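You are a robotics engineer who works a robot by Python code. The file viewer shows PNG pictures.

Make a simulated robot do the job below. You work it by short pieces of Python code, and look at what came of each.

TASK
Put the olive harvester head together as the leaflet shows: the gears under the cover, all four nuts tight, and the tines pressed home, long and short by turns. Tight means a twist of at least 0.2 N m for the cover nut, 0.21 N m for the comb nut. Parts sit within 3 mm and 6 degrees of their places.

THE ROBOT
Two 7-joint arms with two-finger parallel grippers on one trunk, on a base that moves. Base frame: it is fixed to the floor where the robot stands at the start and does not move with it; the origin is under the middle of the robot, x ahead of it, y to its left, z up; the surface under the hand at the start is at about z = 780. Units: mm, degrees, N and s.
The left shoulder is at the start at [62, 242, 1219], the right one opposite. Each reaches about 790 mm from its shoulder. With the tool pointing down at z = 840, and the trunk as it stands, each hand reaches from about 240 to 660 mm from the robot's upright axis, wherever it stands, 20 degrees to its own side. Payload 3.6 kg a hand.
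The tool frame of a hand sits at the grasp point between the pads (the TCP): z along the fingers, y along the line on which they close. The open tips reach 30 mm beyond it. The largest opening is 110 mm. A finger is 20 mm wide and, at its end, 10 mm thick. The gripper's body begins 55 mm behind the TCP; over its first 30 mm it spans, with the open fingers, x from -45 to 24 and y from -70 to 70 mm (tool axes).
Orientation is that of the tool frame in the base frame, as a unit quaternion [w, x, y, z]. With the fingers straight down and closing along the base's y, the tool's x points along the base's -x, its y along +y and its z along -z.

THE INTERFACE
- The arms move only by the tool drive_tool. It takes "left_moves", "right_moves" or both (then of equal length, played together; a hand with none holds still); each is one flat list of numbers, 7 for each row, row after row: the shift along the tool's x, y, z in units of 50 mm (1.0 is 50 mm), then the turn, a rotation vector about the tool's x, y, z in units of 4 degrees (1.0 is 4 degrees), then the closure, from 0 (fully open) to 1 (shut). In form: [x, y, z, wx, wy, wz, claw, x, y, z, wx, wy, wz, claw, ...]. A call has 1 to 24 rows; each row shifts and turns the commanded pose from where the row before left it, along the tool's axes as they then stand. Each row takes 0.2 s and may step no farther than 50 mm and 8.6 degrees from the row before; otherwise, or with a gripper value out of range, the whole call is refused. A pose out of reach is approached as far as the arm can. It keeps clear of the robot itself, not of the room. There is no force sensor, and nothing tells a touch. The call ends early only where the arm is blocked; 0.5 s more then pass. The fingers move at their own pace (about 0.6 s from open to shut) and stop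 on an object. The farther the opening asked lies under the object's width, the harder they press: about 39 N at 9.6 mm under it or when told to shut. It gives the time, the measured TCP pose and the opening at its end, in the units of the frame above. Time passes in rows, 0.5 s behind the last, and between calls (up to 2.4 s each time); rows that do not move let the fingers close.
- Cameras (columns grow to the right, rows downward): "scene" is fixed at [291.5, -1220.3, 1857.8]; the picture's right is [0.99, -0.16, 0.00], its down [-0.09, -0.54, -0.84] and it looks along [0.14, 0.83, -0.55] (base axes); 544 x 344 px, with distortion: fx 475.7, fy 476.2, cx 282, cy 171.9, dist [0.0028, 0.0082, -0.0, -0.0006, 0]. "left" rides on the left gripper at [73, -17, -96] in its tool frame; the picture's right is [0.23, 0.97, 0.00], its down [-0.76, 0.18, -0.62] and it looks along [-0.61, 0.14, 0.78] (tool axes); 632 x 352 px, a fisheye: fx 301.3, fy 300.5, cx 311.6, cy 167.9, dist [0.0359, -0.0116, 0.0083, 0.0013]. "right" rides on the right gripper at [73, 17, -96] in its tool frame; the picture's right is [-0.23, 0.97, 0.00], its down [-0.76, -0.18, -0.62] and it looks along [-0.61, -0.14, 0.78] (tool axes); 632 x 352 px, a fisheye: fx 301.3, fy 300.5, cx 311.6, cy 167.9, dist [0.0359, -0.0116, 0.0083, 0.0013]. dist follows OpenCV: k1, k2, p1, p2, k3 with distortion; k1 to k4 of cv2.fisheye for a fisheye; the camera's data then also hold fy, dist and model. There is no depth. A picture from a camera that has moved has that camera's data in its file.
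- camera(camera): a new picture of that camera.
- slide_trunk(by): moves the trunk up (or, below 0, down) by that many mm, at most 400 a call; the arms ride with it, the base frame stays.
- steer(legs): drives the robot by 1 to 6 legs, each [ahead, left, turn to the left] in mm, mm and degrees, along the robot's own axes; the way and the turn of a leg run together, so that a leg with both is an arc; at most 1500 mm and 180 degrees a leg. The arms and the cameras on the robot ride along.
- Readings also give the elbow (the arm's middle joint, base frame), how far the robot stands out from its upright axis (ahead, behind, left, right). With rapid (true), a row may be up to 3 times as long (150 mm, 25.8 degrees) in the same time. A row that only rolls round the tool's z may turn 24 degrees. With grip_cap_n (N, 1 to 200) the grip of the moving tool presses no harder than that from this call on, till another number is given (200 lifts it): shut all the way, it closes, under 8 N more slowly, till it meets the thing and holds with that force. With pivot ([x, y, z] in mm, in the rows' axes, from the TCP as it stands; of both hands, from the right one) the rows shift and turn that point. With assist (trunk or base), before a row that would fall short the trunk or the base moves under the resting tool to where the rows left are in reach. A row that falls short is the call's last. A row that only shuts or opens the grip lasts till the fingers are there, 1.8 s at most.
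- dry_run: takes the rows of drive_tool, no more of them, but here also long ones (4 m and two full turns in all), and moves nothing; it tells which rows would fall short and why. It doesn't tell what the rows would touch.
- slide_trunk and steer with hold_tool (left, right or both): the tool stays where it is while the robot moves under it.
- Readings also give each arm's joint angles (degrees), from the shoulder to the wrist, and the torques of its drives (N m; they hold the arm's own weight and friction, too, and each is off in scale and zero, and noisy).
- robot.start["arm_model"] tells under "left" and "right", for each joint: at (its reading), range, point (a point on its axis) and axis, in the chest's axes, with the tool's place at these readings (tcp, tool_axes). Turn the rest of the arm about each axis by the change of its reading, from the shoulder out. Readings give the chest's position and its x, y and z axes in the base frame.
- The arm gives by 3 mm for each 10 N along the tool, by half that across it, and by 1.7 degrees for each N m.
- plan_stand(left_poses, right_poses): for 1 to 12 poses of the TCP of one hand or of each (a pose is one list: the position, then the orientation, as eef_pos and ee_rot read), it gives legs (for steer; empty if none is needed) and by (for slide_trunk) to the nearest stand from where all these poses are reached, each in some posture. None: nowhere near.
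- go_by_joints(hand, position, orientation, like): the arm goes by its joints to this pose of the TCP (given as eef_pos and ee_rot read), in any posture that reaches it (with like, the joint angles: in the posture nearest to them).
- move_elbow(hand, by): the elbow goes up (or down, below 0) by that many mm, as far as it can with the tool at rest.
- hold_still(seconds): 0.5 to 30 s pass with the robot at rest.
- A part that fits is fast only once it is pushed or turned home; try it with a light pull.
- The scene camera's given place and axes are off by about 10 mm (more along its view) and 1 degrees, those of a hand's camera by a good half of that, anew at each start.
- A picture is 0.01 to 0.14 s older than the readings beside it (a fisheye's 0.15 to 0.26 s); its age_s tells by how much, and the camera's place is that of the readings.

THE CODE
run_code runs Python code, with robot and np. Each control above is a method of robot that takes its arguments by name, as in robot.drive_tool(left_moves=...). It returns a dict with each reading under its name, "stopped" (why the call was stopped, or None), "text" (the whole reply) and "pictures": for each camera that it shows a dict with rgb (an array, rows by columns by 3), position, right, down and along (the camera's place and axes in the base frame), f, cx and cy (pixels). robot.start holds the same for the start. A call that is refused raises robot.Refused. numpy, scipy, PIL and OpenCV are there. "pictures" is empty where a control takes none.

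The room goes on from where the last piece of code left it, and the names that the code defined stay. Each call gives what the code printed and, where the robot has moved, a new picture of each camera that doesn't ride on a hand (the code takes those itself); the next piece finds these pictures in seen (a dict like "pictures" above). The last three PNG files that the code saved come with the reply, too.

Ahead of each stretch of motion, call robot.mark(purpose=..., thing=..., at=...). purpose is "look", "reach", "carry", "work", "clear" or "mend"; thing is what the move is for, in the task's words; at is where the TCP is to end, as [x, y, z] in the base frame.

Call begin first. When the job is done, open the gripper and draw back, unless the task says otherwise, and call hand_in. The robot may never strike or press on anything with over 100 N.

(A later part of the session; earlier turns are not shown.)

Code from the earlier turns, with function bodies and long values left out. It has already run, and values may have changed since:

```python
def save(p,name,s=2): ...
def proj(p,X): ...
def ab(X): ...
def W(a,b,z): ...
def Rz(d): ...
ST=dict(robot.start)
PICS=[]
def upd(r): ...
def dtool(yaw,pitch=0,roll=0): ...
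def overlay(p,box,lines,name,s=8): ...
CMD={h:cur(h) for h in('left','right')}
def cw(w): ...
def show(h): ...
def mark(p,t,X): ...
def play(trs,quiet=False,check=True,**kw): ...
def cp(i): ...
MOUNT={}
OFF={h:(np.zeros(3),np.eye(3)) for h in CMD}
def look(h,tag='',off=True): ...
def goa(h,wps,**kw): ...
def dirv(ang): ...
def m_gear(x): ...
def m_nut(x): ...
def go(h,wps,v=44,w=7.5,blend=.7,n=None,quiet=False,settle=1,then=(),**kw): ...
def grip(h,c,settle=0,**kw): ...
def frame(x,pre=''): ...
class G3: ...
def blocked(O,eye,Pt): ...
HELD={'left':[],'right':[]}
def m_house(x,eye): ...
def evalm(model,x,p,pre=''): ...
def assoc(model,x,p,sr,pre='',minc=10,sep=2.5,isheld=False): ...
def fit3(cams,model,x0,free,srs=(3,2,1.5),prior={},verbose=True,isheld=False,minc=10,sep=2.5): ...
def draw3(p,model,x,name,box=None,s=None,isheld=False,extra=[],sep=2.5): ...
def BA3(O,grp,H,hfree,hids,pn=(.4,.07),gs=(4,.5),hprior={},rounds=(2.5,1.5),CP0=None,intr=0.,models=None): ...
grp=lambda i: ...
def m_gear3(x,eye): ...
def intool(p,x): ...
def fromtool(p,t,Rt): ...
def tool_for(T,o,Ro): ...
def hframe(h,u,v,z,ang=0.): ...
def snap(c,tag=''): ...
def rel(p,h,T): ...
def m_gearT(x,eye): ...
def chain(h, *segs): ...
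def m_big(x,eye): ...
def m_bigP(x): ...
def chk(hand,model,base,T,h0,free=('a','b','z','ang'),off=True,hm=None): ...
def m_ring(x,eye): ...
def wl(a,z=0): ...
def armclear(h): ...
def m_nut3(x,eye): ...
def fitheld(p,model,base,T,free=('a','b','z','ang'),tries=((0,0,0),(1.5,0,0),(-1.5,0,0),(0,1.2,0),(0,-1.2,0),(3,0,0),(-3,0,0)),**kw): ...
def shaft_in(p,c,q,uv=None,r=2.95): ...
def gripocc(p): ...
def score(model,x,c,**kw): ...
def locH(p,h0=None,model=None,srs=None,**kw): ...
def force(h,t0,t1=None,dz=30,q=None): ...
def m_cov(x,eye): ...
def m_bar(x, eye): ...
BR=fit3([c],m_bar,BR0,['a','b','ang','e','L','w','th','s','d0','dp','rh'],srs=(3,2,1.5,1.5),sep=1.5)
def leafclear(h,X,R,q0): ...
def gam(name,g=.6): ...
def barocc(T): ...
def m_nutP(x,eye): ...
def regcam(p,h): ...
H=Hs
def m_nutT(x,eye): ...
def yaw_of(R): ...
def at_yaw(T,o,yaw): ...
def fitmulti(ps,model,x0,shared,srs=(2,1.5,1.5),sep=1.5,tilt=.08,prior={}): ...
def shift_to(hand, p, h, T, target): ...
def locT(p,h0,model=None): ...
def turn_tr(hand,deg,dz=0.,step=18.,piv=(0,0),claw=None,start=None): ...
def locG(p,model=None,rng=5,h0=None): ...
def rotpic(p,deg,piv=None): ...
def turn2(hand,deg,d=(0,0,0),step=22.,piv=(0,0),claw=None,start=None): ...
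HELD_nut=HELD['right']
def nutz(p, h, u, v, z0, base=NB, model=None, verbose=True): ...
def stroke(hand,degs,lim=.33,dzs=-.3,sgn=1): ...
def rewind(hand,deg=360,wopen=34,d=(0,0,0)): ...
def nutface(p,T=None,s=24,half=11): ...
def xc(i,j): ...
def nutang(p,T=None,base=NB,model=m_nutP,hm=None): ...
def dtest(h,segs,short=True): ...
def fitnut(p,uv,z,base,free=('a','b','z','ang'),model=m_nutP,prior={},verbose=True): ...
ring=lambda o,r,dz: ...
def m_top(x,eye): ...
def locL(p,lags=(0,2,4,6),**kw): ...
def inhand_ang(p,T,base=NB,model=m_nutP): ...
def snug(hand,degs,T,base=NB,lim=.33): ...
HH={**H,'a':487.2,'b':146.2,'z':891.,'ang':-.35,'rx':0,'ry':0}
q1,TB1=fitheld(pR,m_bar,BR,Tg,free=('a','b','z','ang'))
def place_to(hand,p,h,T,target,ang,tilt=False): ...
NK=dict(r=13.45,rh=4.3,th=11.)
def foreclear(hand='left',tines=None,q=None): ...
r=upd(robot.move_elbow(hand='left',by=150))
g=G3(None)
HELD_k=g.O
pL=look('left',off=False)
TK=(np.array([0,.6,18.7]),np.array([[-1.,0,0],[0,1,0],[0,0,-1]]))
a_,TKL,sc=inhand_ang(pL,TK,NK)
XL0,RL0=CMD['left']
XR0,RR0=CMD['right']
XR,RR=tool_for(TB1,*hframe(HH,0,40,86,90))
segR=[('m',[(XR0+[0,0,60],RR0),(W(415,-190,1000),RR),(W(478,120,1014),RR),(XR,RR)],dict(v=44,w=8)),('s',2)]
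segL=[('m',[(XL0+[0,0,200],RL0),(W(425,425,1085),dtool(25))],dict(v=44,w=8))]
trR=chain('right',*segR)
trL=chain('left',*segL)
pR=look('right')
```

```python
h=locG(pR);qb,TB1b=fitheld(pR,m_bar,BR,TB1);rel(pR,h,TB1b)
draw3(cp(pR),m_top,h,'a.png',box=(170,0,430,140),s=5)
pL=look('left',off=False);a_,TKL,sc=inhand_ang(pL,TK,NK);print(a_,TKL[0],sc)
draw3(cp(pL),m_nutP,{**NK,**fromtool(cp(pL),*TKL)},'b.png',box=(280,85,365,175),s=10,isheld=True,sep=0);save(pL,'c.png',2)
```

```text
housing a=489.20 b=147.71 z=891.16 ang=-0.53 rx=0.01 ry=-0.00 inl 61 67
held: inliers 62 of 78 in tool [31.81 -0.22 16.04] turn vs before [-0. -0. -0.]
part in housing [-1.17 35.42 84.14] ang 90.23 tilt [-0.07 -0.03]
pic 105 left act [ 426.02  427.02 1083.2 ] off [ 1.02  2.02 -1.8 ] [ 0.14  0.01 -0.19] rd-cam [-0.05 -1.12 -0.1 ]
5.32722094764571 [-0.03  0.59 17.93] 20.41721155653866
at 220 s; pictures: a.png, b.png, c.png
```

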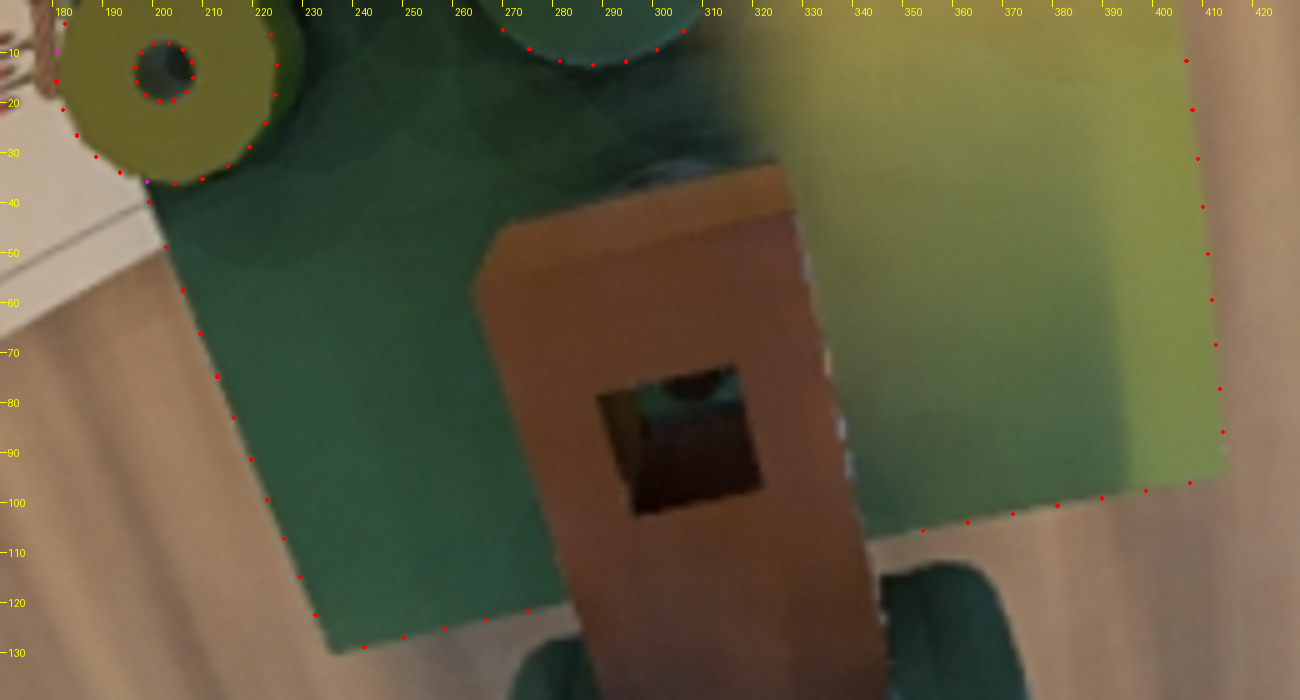

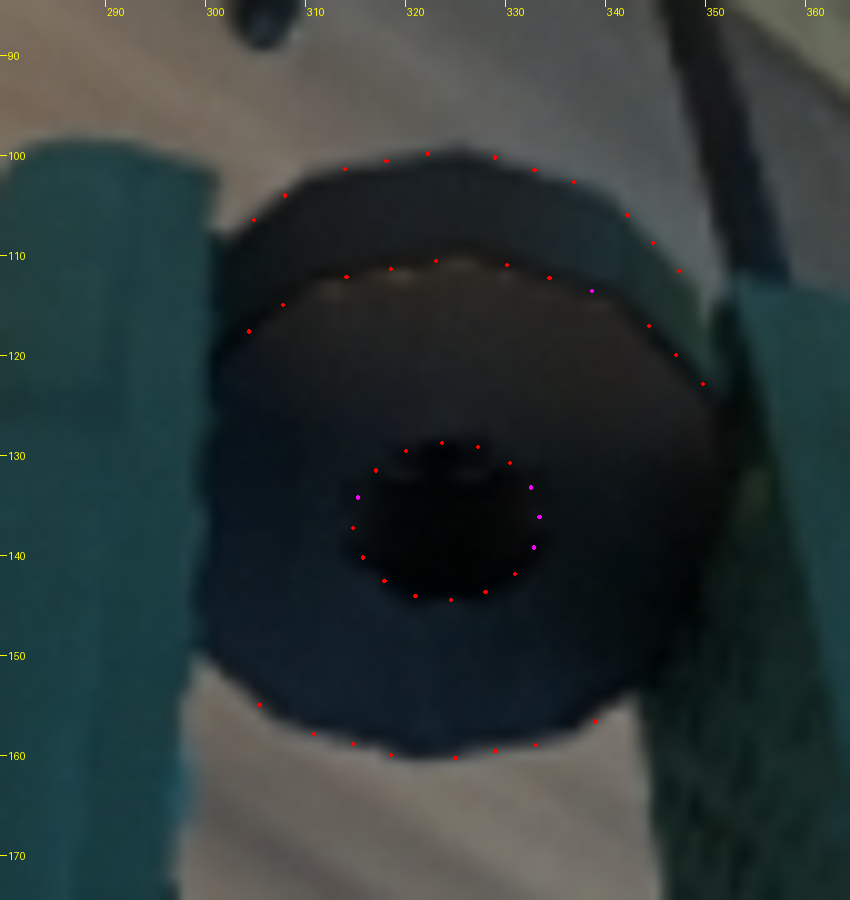

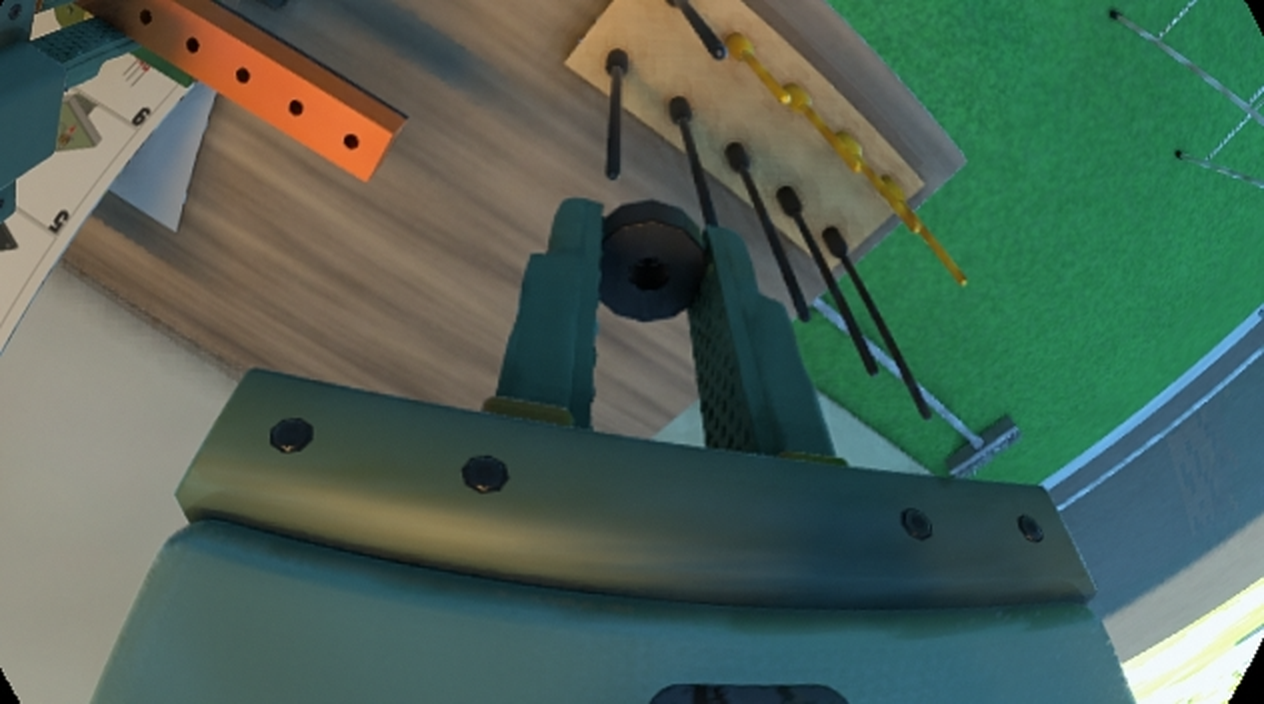

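```python
TB1=TB1b;t0R=np.array(ST['right_joint torques'])
X1,R1=place_to('right',pR,h,TB1,(0,40,82.5),90)
go('right',[(X1,R1,None,3),(X1-[0,0,7.5],R1,None,4)],blend=.3,settle=1)
force('right',t0R)
pR=look('right');h=locG(pR);qb,TB1b=fitheld(pR,m_bar,BR,TB1);rel(pR,h,TB1b)
c=cp(pR);o=hframe(h,0,40,56.8)[0];overlay(c,(280,62,330,108),[(ring(o,2.94,0),'red')],'b.png',14)
```

```text
right t 222.1 ab [488.88 222.72 982.4 ] yaw 89.3 err [ 0.19  0.21 -1.59] [-0.22  0.13 -0.2 ] w 23.0 
   q [99.8, -11.1, -103.8, 76.3, 124.1, -91.9, 23.7] tq [19.6, 0.26, 7.43, -0.78, 0.07, 0.23, 0.14] elb [ 438.25  -55.98 1234.7 ] chest z 1226.9
   roll room [[170.0, -210.0]]
force on the world (a,b,z) [-0.1  0.1  1.5] resid [ 0.44  0.12 -0.44 -0.23  0.02  0.01  0.04]
pic 106 right act [488.17 220.7  983.35] off [-0.52 -1.81 -0.64] [-0.2  -0.04 -0.22] rd-cam [ 0.71  2.02 -0.95]
housing a=487.48 b=147.45 z=891.42 ang=-0.45 rx=0.01 ry=-0.01 inl 49 59
held: inliers 61 of 78 in tool [31.8  -0.24 16.03] turn vs before [ 0.   -0.   -0.01]
part in housing [ 0.24 41.42 76.  ] ang 89.67 tilt [-0.03  0.21]
at 222 s; pictures: scene, b.png
```

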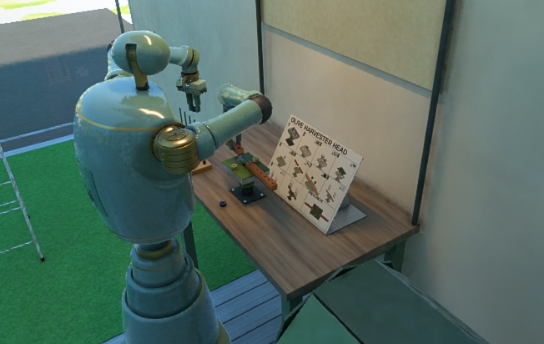

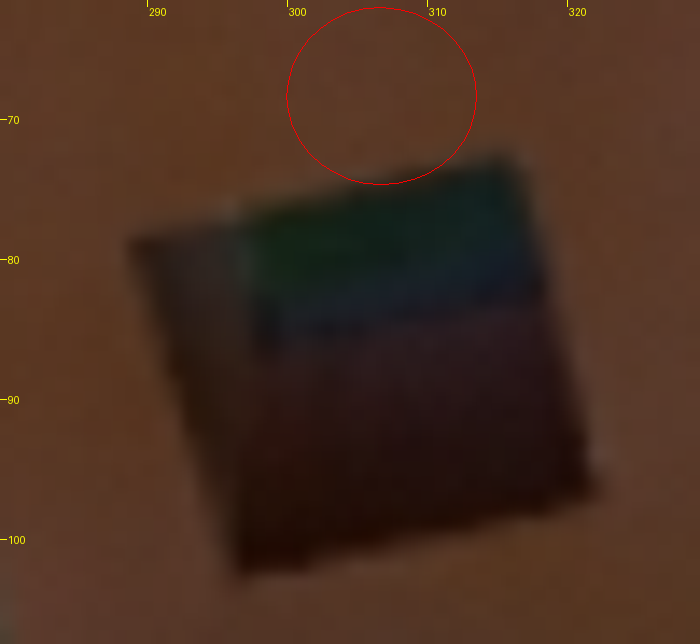

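```python
t0R=np.array(ST['right_joint torques'])
X1,R1=place_to('right',pR,h,TB1,(0,40.1,73),90)
go('right',[(X1,R1,None,3),(X1-[0,0,10.7],R1,None,4)],blend=.3,settle=1)
force('right',t0R)
pR=look('right');h=locG(pR);qb,TB1b=fitheld(pR,m_bar,BR,TB1);rel(pR,h,TB1b)
c=cp(pR);o=hframe(h,0,40,56.8)[0];overlay(c,(280,62,330,108),[(ring(o,2.94,0),'red')],'b.png',14)
```

```text
right t 223.4 ab [487.79 220.58 970.7 ] yaw 89.7 err [-0.48 -0.63  0.41] [ 0.06 -0.1  -0.12] w 23.0 
   q [98.3, -10.7, -104.4, 76.8, 121.8, -90.5, 23.0] tq [19.03, -0.11, 7.3, -0.57, -0.03, 0.19, 0.1] elb [ 437.89  -57.24 1229.7 ] chest z 1226.9
   roll room [[170.0, -210.0]]
force on the world (a,b,z) [ 0.4  0.  -1.3] resid [-0.22 -0.47  0.26  0.29 -0.02 -0.02 -0.04]
pic 107 right act [487.75 221.09 969.21] off [-0.53 -0.11 -1.09] [ 0.18 -0.25 -0.01] rd-cam [ 0.05 -0.52  1.49]
housing a=487.99 b=149.37 z=889.26 ang=-0.46 rx=-0.01 ry=-0.00 inl 57 62
held: inliers 56 of 78 in tool [31.81 -0.19 16.01] turn vs before [0.   0.   0.02]
part in housing [-0.38 39.95 63.85] ang 90.19 tilt [-0.24 -0.18]
at 223 s; pictures: scene, b.png
```

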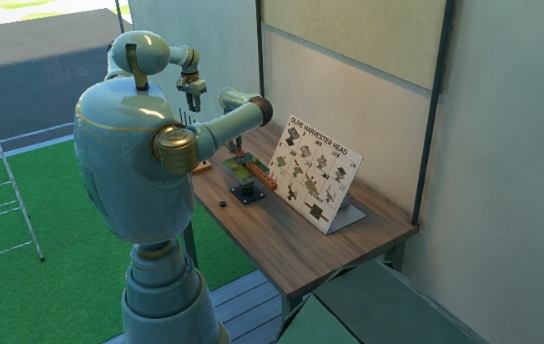

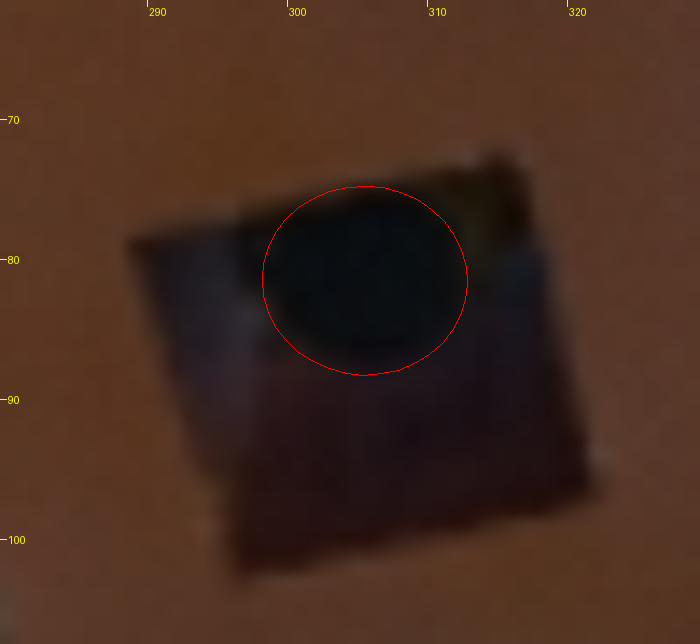

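```python
X1,R1=place_to('right',pR,h,TB1,(0,40.0,59),90)
go('right',[(X1,R1,None,3)],settle=0,quiet=True)
F=force('right',t0R);show('right')
if F[2]>-5:
    go('right',[(X1-[0,0,14.6],R1,None,6)],settle=1)
    force('right',t0R)
pR=look('right');h=locG(pR);qb,TB1b=fitheld(pR,m_bar,BR,TB1,free=('a','b','z','ang','rx','ry'));rel(pR,h,TB1b);rel(pR,h,TB1);save(pR,'a.png',2)
```

```text
force on the world (a,b,z) [-0.4  0.5 -2.7] resid [-0.34 -0.58  0.29 -0.07 -0.01 -0.02 -0.01]
right t 224.4 ab [487.96 220.94 965.  ] yaw 89.9 err [-0.79 -0.3  -0.48] [ 0.03 -0.25  0.25] w 23.0 
   q [97.6, -10.9, -104.8, 76.5, 120.9, -90.1, 22.9] tq [18.18, -0.65, 7.08, -0.61, 0.16, 0.32, 0.13] elb [ 437.62  -57.12 1224.7 ] chest z 1226.9
right t 225.4 ab [488.55 220.56 952.4 ] yaw 89.6 err [-0.19 -0.68  1.52] [-0.22  0.13 -0.07] w 23.0 
   q [96.0, -11.2, -105.5, 75.3, 120.0, -89.5, 22.3] tq [16.47, -1.07, 5.22, -0.24, 0.21, 0.16, 0.16] elb [ 439.11  -56.26 1217.5 ] chest z 1227.7
   roll room [[170.0, -210.0]]
force on the world (a,b,z) [-0.8 -0.5 -7.8] resid [-0.17 -1.25  0.16  0.09 -0.02 -0.04  0.02]
pic 108 right act [488.21 219.34 952.81] off [-0.53 -1.91  1.93] [-0.07  0.03 -0.04] rd-cam [ 0.34  1.22 -0.41]
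housing a=488.36 b=147.58 z=891.23 ang=-0.28 rx=-0.11 ry=-0.13 inl 69 88
held: inliers 50 of 78 in tool [32.01 -0.01 15.45] turn vs before [-0.03  0.32  0.15]
part in housing [-0.45 39.63 46.24] ang 89.64 tilt [0.19 0.28]
part in housing [-0.24 39.84 45.65] ang 89.79 tilt [ 0.16 -0.04]
at 225 s; pictures: scene, a.png
```

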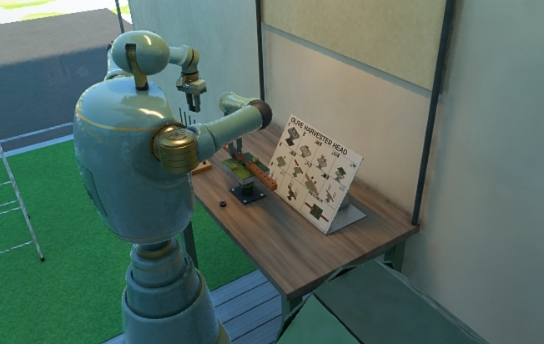

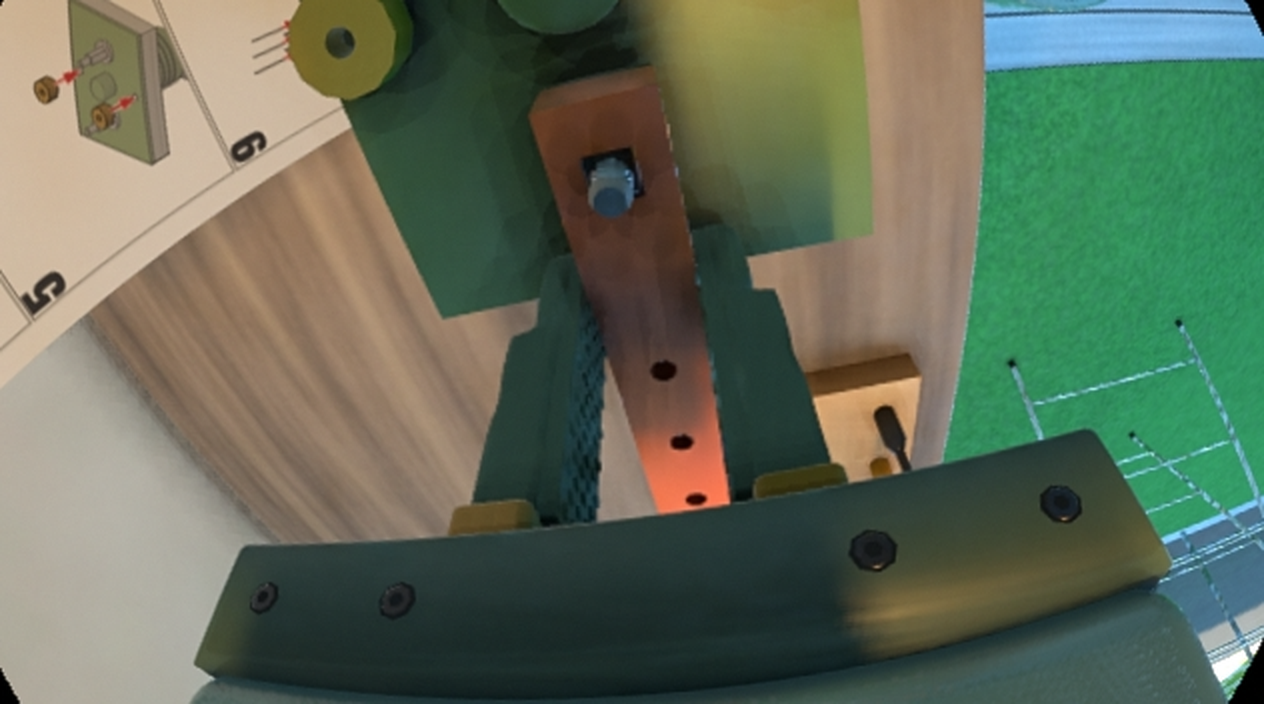

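```python
X,R=CMD['right'];OFF['right']=(np.zeros(3),np.eye(3))
segR=[('m',[(X+[0,0,2.],R,cw(42))],dict(n=1)),('s',1),('m',[(X+[0,0,56],R,cw(42)),(W(425,160,1003),dtool(40),cw(46)),(W(386,131,960),dtool(4),cw(46)),(W(377,130,890),dtool(0),cw(46)),(W(372.5,130,858),dtool(0),cw(46))],dict(v=44,w=8)),('s',2)]
trR=chain('right',*segR)
mark('reach','comb nut',W(372.5,130,811))
play({'right':trR});HELD['right']=[]
pR=look('right');save(pR,'a.png',2)
c=cp(pR);u=proj(c,W(372.5,130,792));kR=fitnut(pR,u,792.,NK,free=('a','b','ang'))
draw3(c,m_nutP,kR,'b.png',box=(290,70,358,138),s=12,sep=0)
pL=snap('left');save(pL,'c.png',2)
```

```text
right t 229.7 ab [370.84 130.57 858.2 ] yaw 0.1 err [-1.66  0.57  0.2 ] [0.05 0.22 0.1 ] w 46.4 
   q [102.7, -7.7, -129.3, 108.7, 98.0, -58.5, 132.0] tq [16.19, -0.13, 5.64, 0.09, 0.03, 0.22, 0.14] elb [ 443.94  -77.48 1236.3 ] chest z 1224.7
   roll room [[40.0, -300.0]]
pic 109 right act [371.57 129.58 857.09] off [-0.93 -0.42 -0.91] [0.07 0.15 0.07] rd-cam [-0.73  0.99  1.11]
{'a': 371.63, 'b': 130.61, 'ang': 7.08, 'z': 792.0} score 18 71
at 230 s; pictures: scene, a.png, b.png, c.png
```

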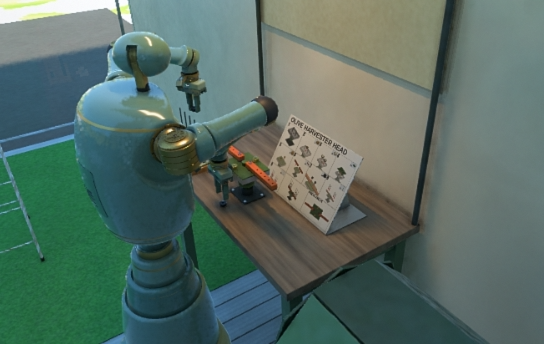

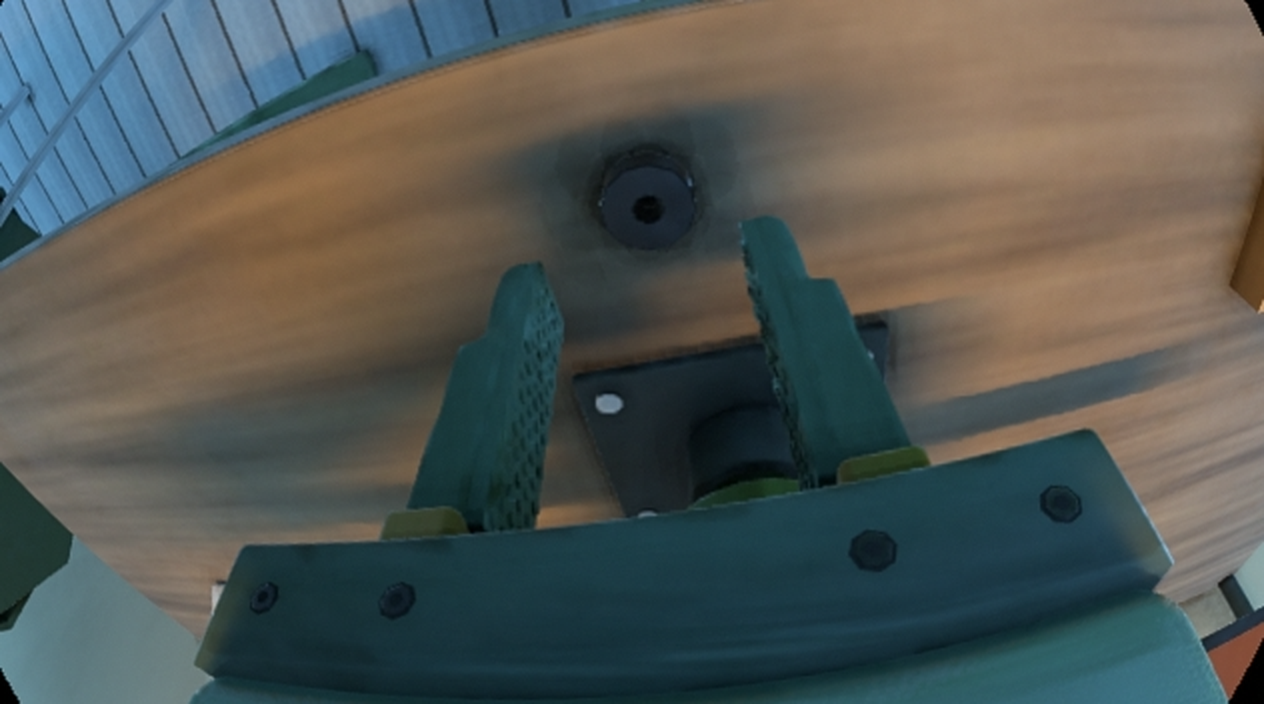

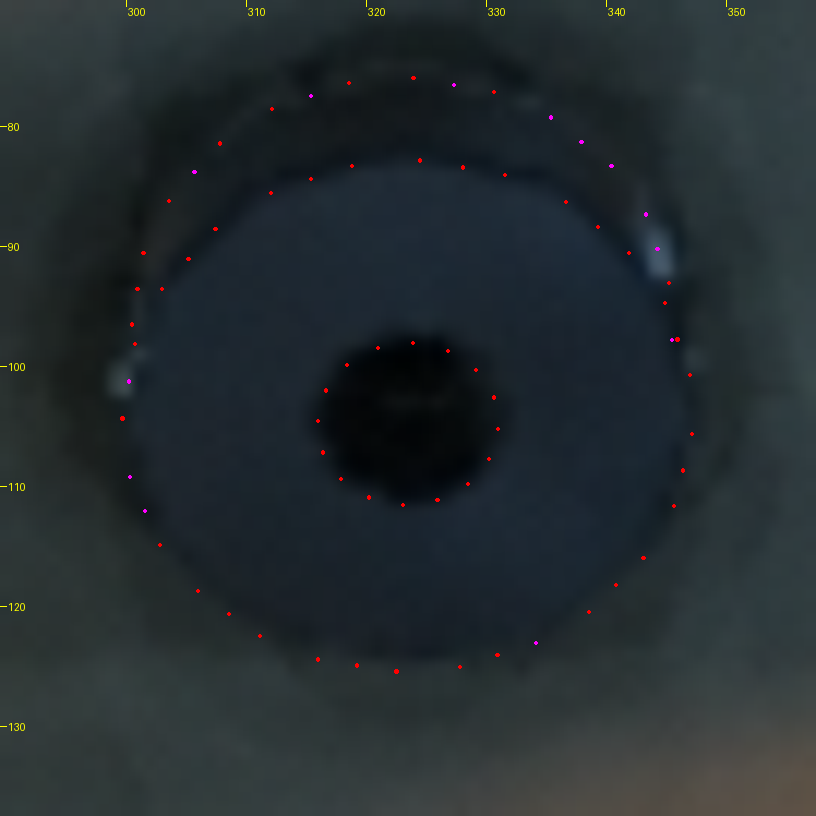

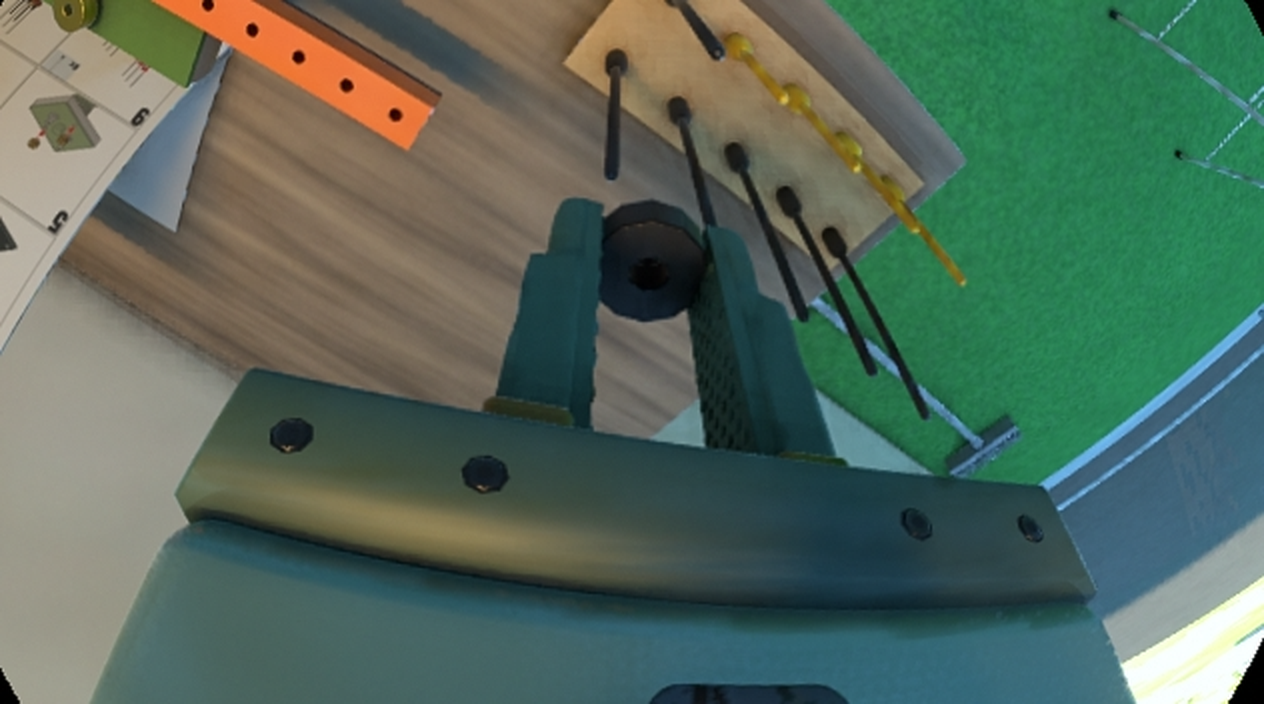

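```python
goa('right',[(W(371.2,130.9,809.9),dtool(0),cw(42))],v=26,settle=0,then=(1.0,))
HELD['right']=[('c',np.array([0.,-.3]),15.2,17.,33.)]
pR=look('right',off=False)
TK=(np.array([0,-.3,18.7]),np.array([[-1.,0,0],[0,1,0],[0,0,-1]]))
a_,TKR,sc=inhand_ang(pR,TK,NK);print(a_,TKR[0],sc)
draw3(cp(pR),m_nutP,{**NK,**fromtool(cp(pR),*TKR)},'b.png',box=(280,100,365,190),s=10,isheld=True,sep=0)
o=hframe(HH,0,-40,45.5+15+17)[0];Xf,Rf=at_yaw((np.array([0,-.3,18.5]),None),o,270);print(ab(Xf))
segs=[('m',[(W(373,131,865),dtool(0)),(W(384,131,950),dtool(4)),(W(420,122,1010),dtool(60)),(W(484,108,1015),dtool(160)),(Xf+[0,0,10],dtool(250)),(Xf,dtool(270))],dict(v=44,w=20)),('s',2)]
print(dtest('right',segs))
```

```text
right t 231.7 ab [371.1 132.1 810.3] yaw -0.2 err [-1.03  0.79 -0.51] [-0.15  0.2  -0.08] w 24.1 
   q [91.8, -6.6, -129.7, 102.4, 91.4, -62.5, 132.4] tq [15.67, -1.36, 6.11, 0.8, -0.01, 0.23, 0.15] elb [ 439.81  -85.81 1178.1 ] chest z 1225.4
   roll room [[40.0, -300.0]]
pic 111 right act [369.7  130.99 809.3 ] off [-2.43 -0.33 -1.51] [-0.07  0.1  -0.11] rd-cam [1.39 1.12 1.  ]
-1.6622124426890252 [ 0.23 -0.22 16.35] 16.104610040533057
[487.26 106.2  987.  ]
ok
at 232 s; pictures: scene, b.png
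```

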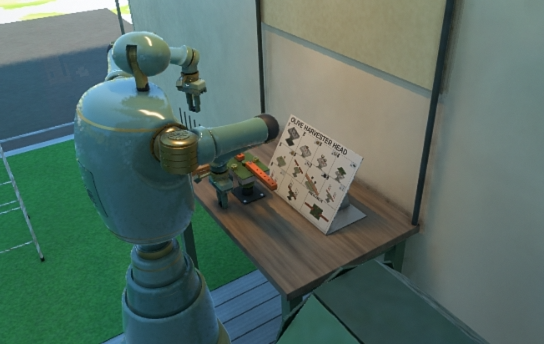

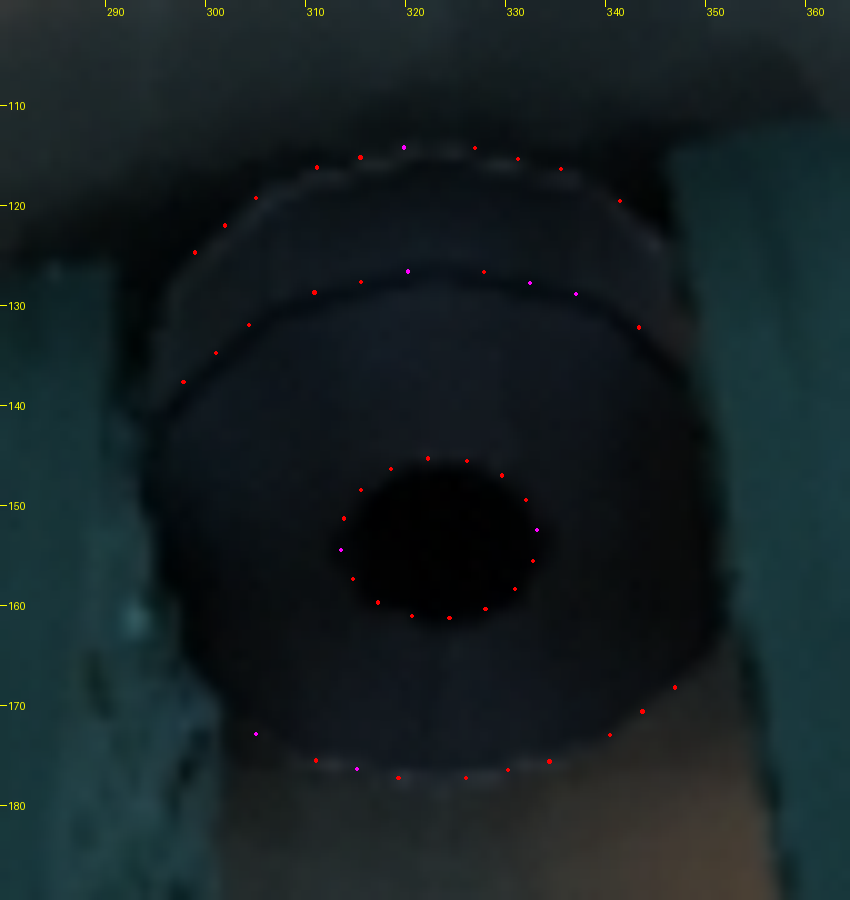

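```python
OFF['right']=(np.zeros(3),np.eye(3))
mark('carry','comb nut',Xf-[0,0,12])
play({'right':chain('right',*segs)},rapid=True)
pR=look('right');save(pR,'a.png',2)
```

```text
right t 235.8 ab [486.11 107.16 987.4 ] yaw -90.3 err [-1.15  0.96  0.4 ] [ 0.03  0.16 -0.26] w 24.1 
   q [73.8, 9.8, -72.9, 100.2, 119.1, -134.0, -136.5] tq [18.93, -2.07, 6.6, 1.62, -0.02, 0.26, 0.14] elb [ 428.88 -169.85 1106.5 ] chest z 1223.8
   roll room [[360.0, -50.0]]
pic 112 right act [486.72 105.92 986.08] off [-0.54 -0.28 -0.92] [-0.02  0.16 -0.23] rd-cam [-0.61  1.25  1.32]
at 236 s; pictures: scene, a.png
```

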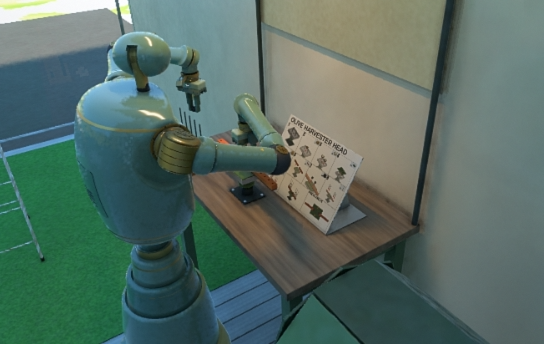

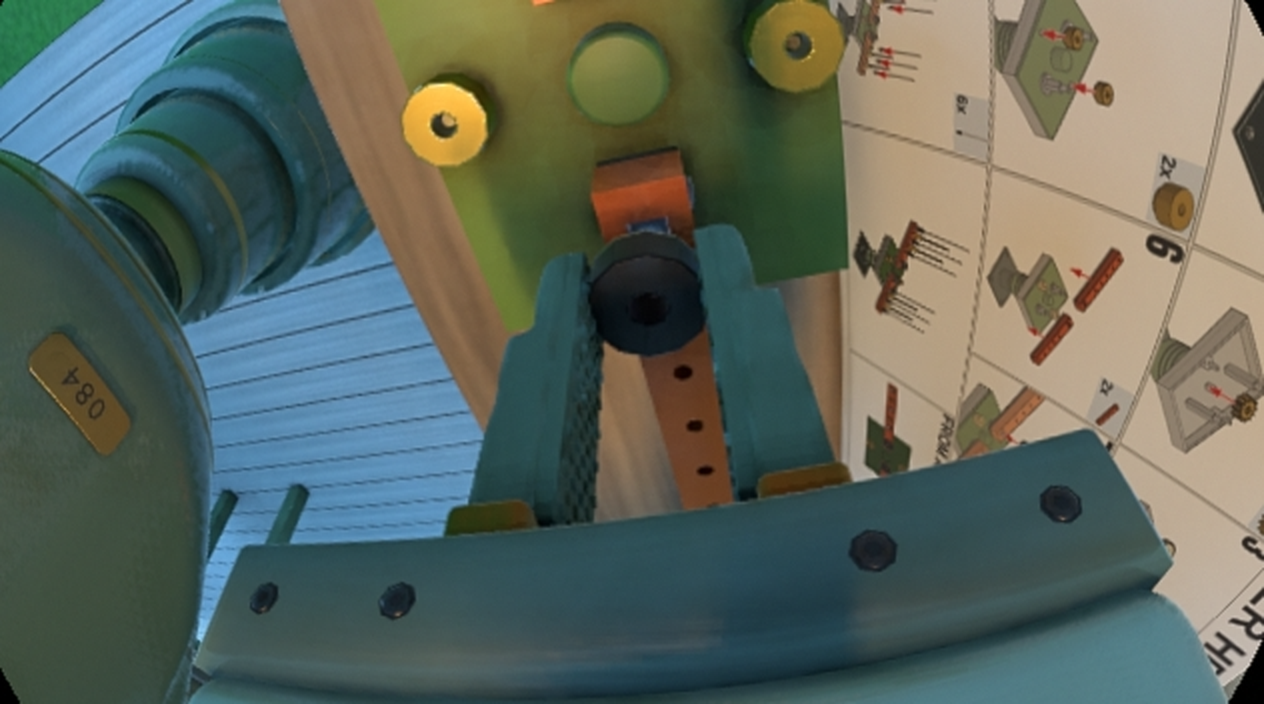

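```python
g=G3(None);g.box((0,117),12.3,93.5,23,46.5,0);g.box((0,-117),12.3,93.5,23,46.5,0);print(g.O)
H['occ']=list(g.O);HH['occ']=H['occ']
h=locG(pR)
draw3(cp(pR),m_top,h,'a.png',box=(170,0,450,180),s=5)
def barfit(p,h,s,z=45.5,free=('a','b','z','ang','ry'),occ=[],verbose=True,prior={}):
    o,Ro=hframe(h,0,40*s,z,90*s);o=ab(o);x={**BR,'a':o[0],'b':o[1],'z':o[2],'ang':h['ang']+90*s,'rx':0.,'ry':0.,'occ':occ}
    best=None;c=cp(p)
    for ry in(0,1.5,3):
      for da in(0,-1.5,1.5):
        q=fit3([c],m_bar,{**x,'ry':ry,'ang':x['ang']+da},list(free),sep=0,verbose=False,prior=prior)
        ok,e,n,vis,uv=assoc(m_bar,q,c,1.5,sep=0);sc=np.exp(-(np.abs(((uv[ok]-e)*n).sum(1))/.3)**2).sum()
        if best is None or sc>best[0]:best=(sc,vis.sum(),q)
    q=best[2];o,Ro=frame(h);ob,Rb=frame(q)
    if verbose:print('bar',s,'hole',Ro.T@(ob-o),'dir %.2f'%(q['ang']-h['ang']),'droop %.2f'%q['ry'],'roll %.2f'%q['rx'],'score %.0f/%d'%best[:2])
    return q
qb=barfit(pR,h,-1)
draw3(cp(pR),m_bar,qb,'b.png',box=(280,60,390,260),s=5,sep=0)
q,T2=fitheld(pR,m_nutP,NK,TKR,tries=((0,0,0),(-.6,0,1),(-1.2,0,2)));rel(pR,h,T2)
draw3(cp(pR),m_nutP,q,'c.png',box=(280,100,365,190),s=10,isheld=True,sep=0)
```

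```text
[('b', array([-12.3,  23.5,  23. ]), array([ 12.3, 210.5,  46.5])), ('b', array([ -12.3, -210.5,   23. ]), array([ 12.3, -23.5,  46.5]))]
housing a=487.95 b=145.88 z=890.98 ang=-0.35 rx=0.01 ry=-0.16 inl 68 139
bar -1 hole [  0.05 -41.2   44.52] dir -89.93 droop 1.32 roll 0.00 score 46/60
held: inliers 28 of 46 in tool [-2.54 -0.52 19.64] turn vs before [-0.   -0.01 -1.79]
part in housing [ -1.34 -42.51  75.48] ang -116.43 tilt [0.33 0.01]
at 236 s; pictures: a.png, b.png, c.png
```

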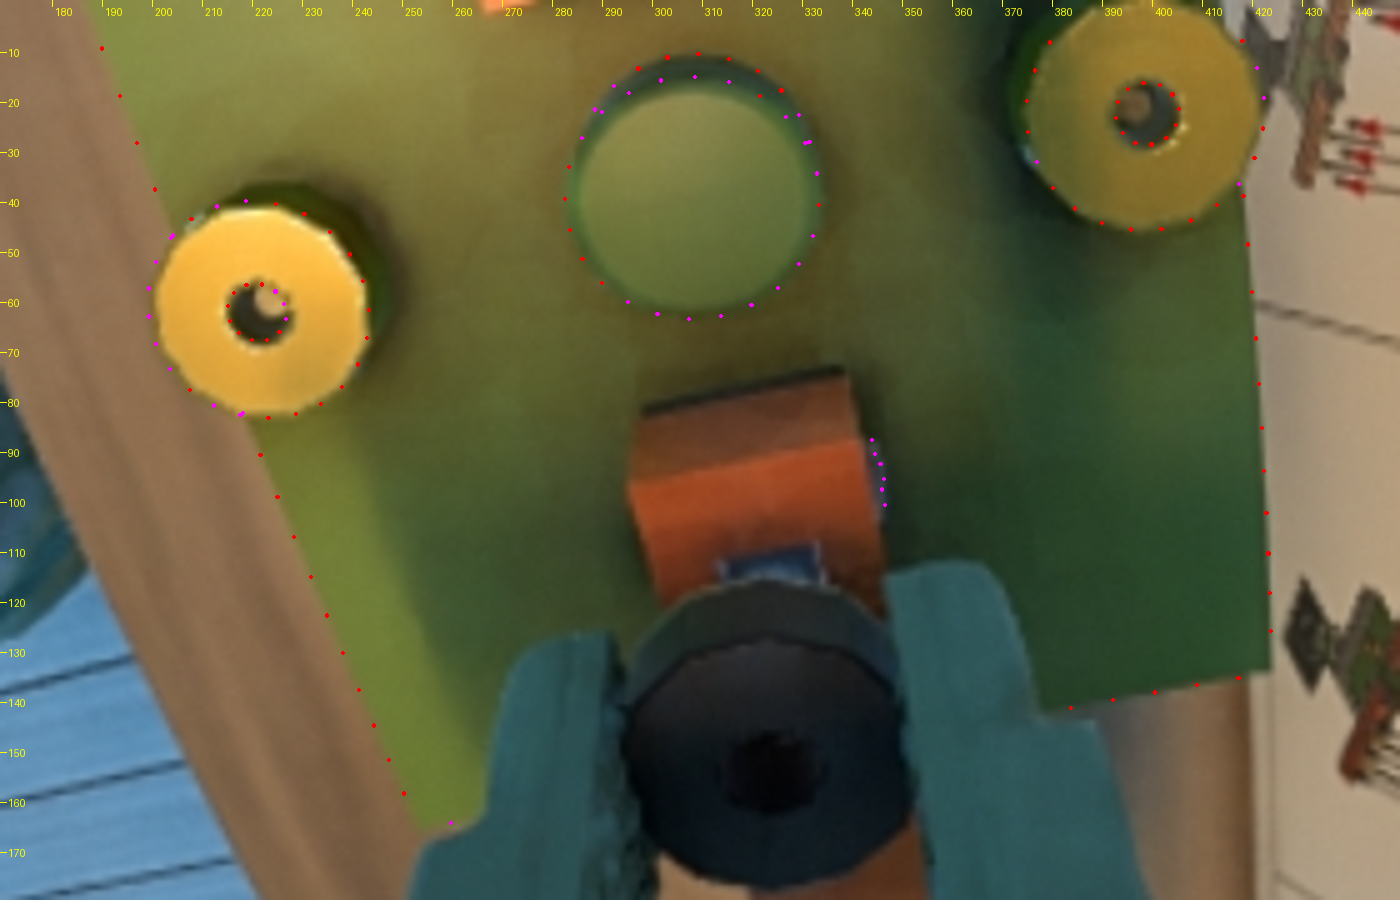

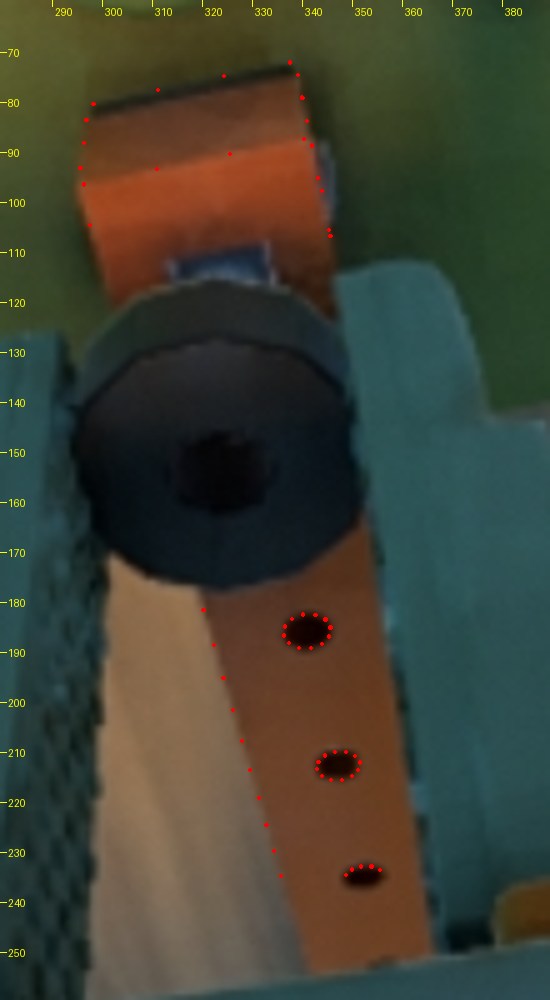

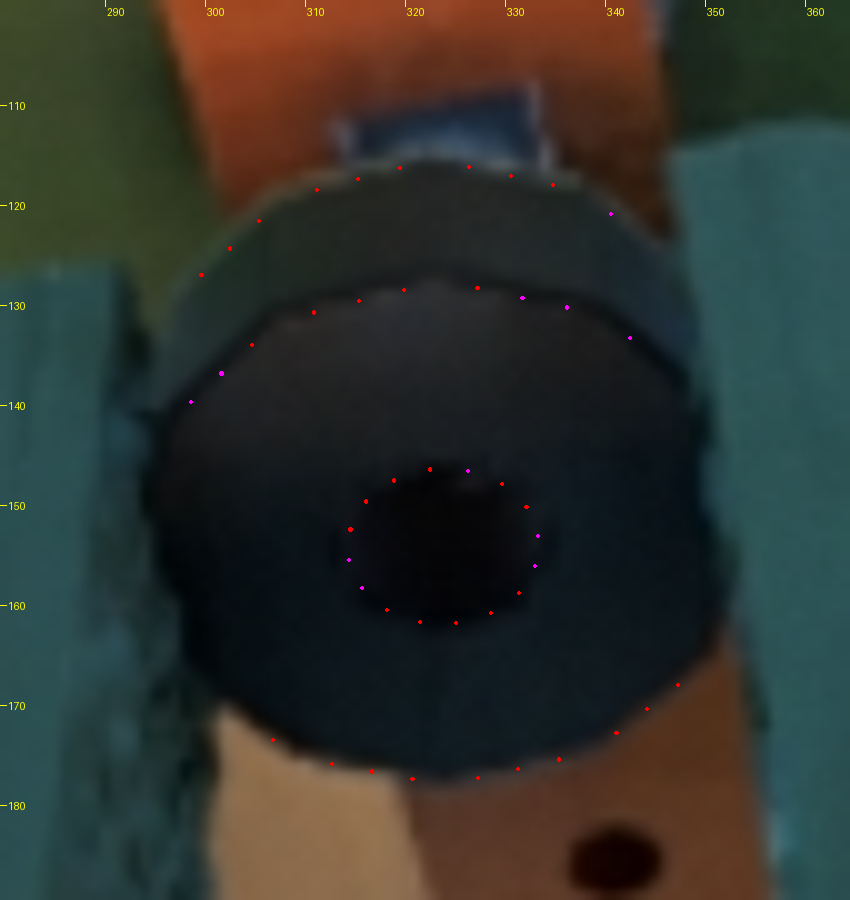

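```python
def bright(p,g=.55):
    q=dict(p);q['rgb']=(255*(p['rgb']/255.)**g).astype(np.uint8);return q
def nut_at(p,T,z,base,free=('a','b','ang','r','rh','th'),name=None):
    c=bright(cp(p));cam=MOUNT[p['cam']][0];t=cam+(T[0]-cam)*(z-cam[2])/(T[0][2]-cam[2]);best=None
    for dx in(0,-.4,.4):
      for an in(0,-5,5):
        q=fit3([c],m_nutP,{**base,**fromtool(c,t+[dx,0,0],Rz(an)@T[1])},list(free),sep=0,isheld=True,srs=(2,1.5),verbose=False,minc=6)
        ok,e,n,vis,uv=assoc(m_nutP,q,c,1.5,isheld=True,sep=0,minc=6);sc=np.exp(-(np.abs(((uv[ok]-e)*n).sum(1))/.3)**2).sum()
        if best is None or sc>best[0]:best=(sc,q)
    q=best[1];T2=intool(c,q);print('in tool',T2[0],{k:round(q[k],2) for k in('r','rh','th')},'score %.0f'%best[0])
    if name:draw3(c,m_nutP,q,name,box=(280,90,365,190),s=10,isheld=True,sep=0)
    return T2
T3=nut_at(pR,T2,17.5,NK,name='a.png');nut_at(PICS[111],T2,17.5,NK);nut_at(PICS[105],TKL,18.,NK,name='b.png')
rel(pR,h,T3);
for i in(77,78):
    n_=fitnut(PICS[i],proj(cp(PICS[i]),W(372.5,130,792)),792.9 if i==78 else 791.3,NK,free=('a','b','ang','r','rh','th'))
```

```text
in tool [-0.99 -0.24 17.5 ] {'r': 13.13, 'rh': 4.47, 'th': 10.8} score 26
in tool [-0.95 -0.22 17.5 ] {'r': 13.0, 'rh': 4.23, 'th': 13.26} score 29
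in tool [-0.12  0.61 18.  ] {'r': 13.3, 'rh': 4.48, 'th': 11.4} score 25
part in housing [ -1.06 -40.95  77.61] ang -116.29 tilt [0.33 0.02]
{'a': 372.1, 'b': 129.69, 'rh': 4.33, 'th': 10.41, 'ang': 3.49, 'r': 13.47, 'z': 791.3} score 39 71
{'a': 371.89, 'b': 129.57, 'rh': 4.26, 'th': 12.01, 'ang': 2.98, 'r': 13.26, 'z': 792.9} score 34 72
at 236 s; pictures: a.png, b.png
```

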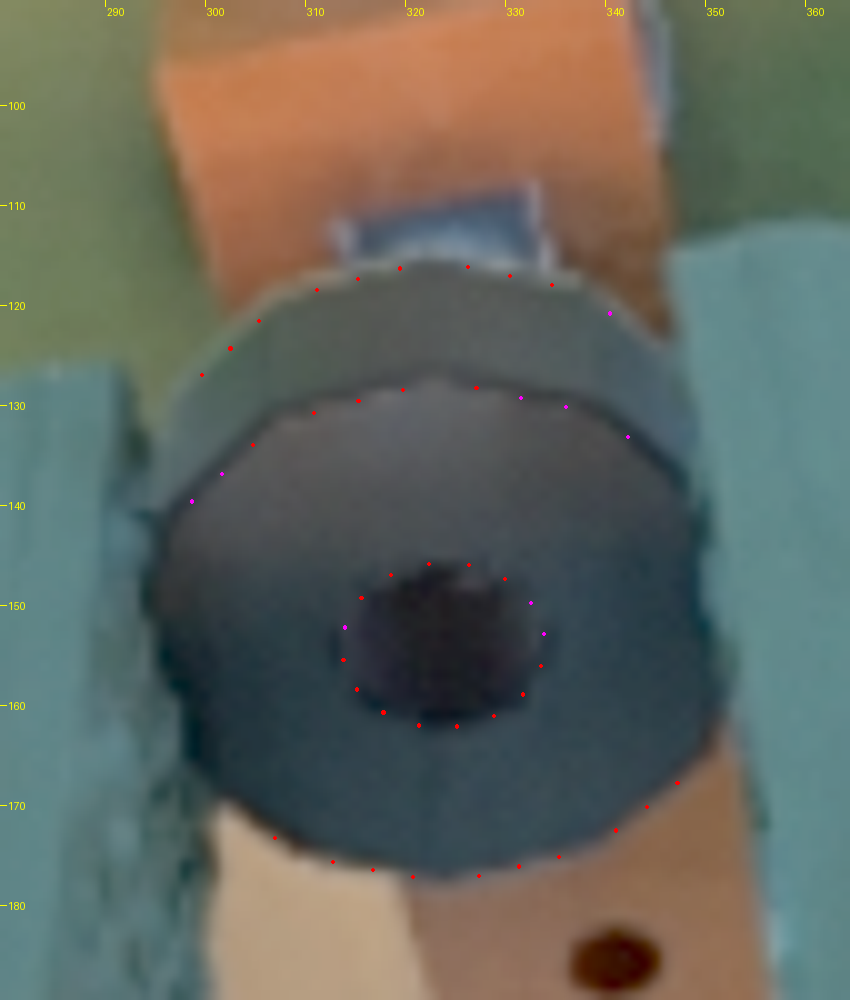

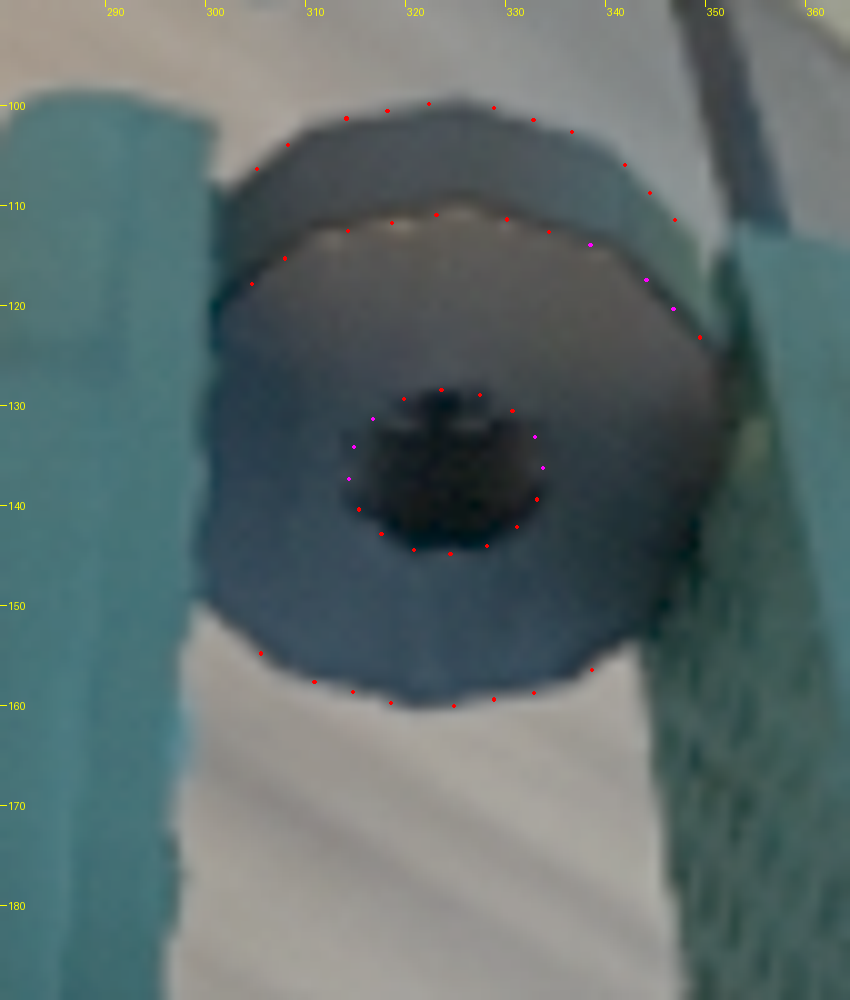

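```python
TKR=(np.array([-.8,-.24,17.5]),T3[1]);t0R=np.array(ST['right_joint torques'])
mark('carry','comb nut',CMD['right'][0]-[0,0,12])
Xt,Rt_=shift_to('right',pR,h,TKR,(0,-40,75.3))
go('right',[(Xt,Rt_)],n=2,settle=1)
force('right',t0R)
pR=look('right');h=locG(pR);rel(pR,h,TKR);qb=barfit(pR,h,-1)
```

```text
right t 236.7 ab [485.31 107.09 983.3 ] yaw -90.4 err [-3.01  0.13 -1.39] [ 0.03  0.16 -0.42] w 24.1 
   q [73.4, 9.7, -72.9, 100.1, 118.6, -133.9, -136.6] tq [18.04, -2.76, 6.75, 1.82, -0.04, 0.18, 0.13] elb [ 425.41 -169.26 1106.2 ] chest z 1223.7
   roll room [[360.0, -50.0]]
force on the world (a,b,z) [ 0.1 -0.2 -0.4] resid [-0.76 -0.83  0.28  0.28 -0.   -0.04 -0.01]
pic 113 right act [485.77 106.24 983.36] off [-2.55 -0.72 -1.34] [ 0.01  0.22 -0.29] rd-cam [-0.47  0.85 -0.06]
housing a=486.59 b=146.31 z=890.24 ang=-0.41 rx=0.01 ry=-0.07 inl 63 136
part in housing [ -0.74 -40.85  75.62] ang -116.29 tilt [ 0.29 -0.  ]
bar -1 hole [  0.06 -41.15  44.83] dir -89.94 droop 1.43 roll 0.00 score 41/55
at 237 s; pictures: scene
```

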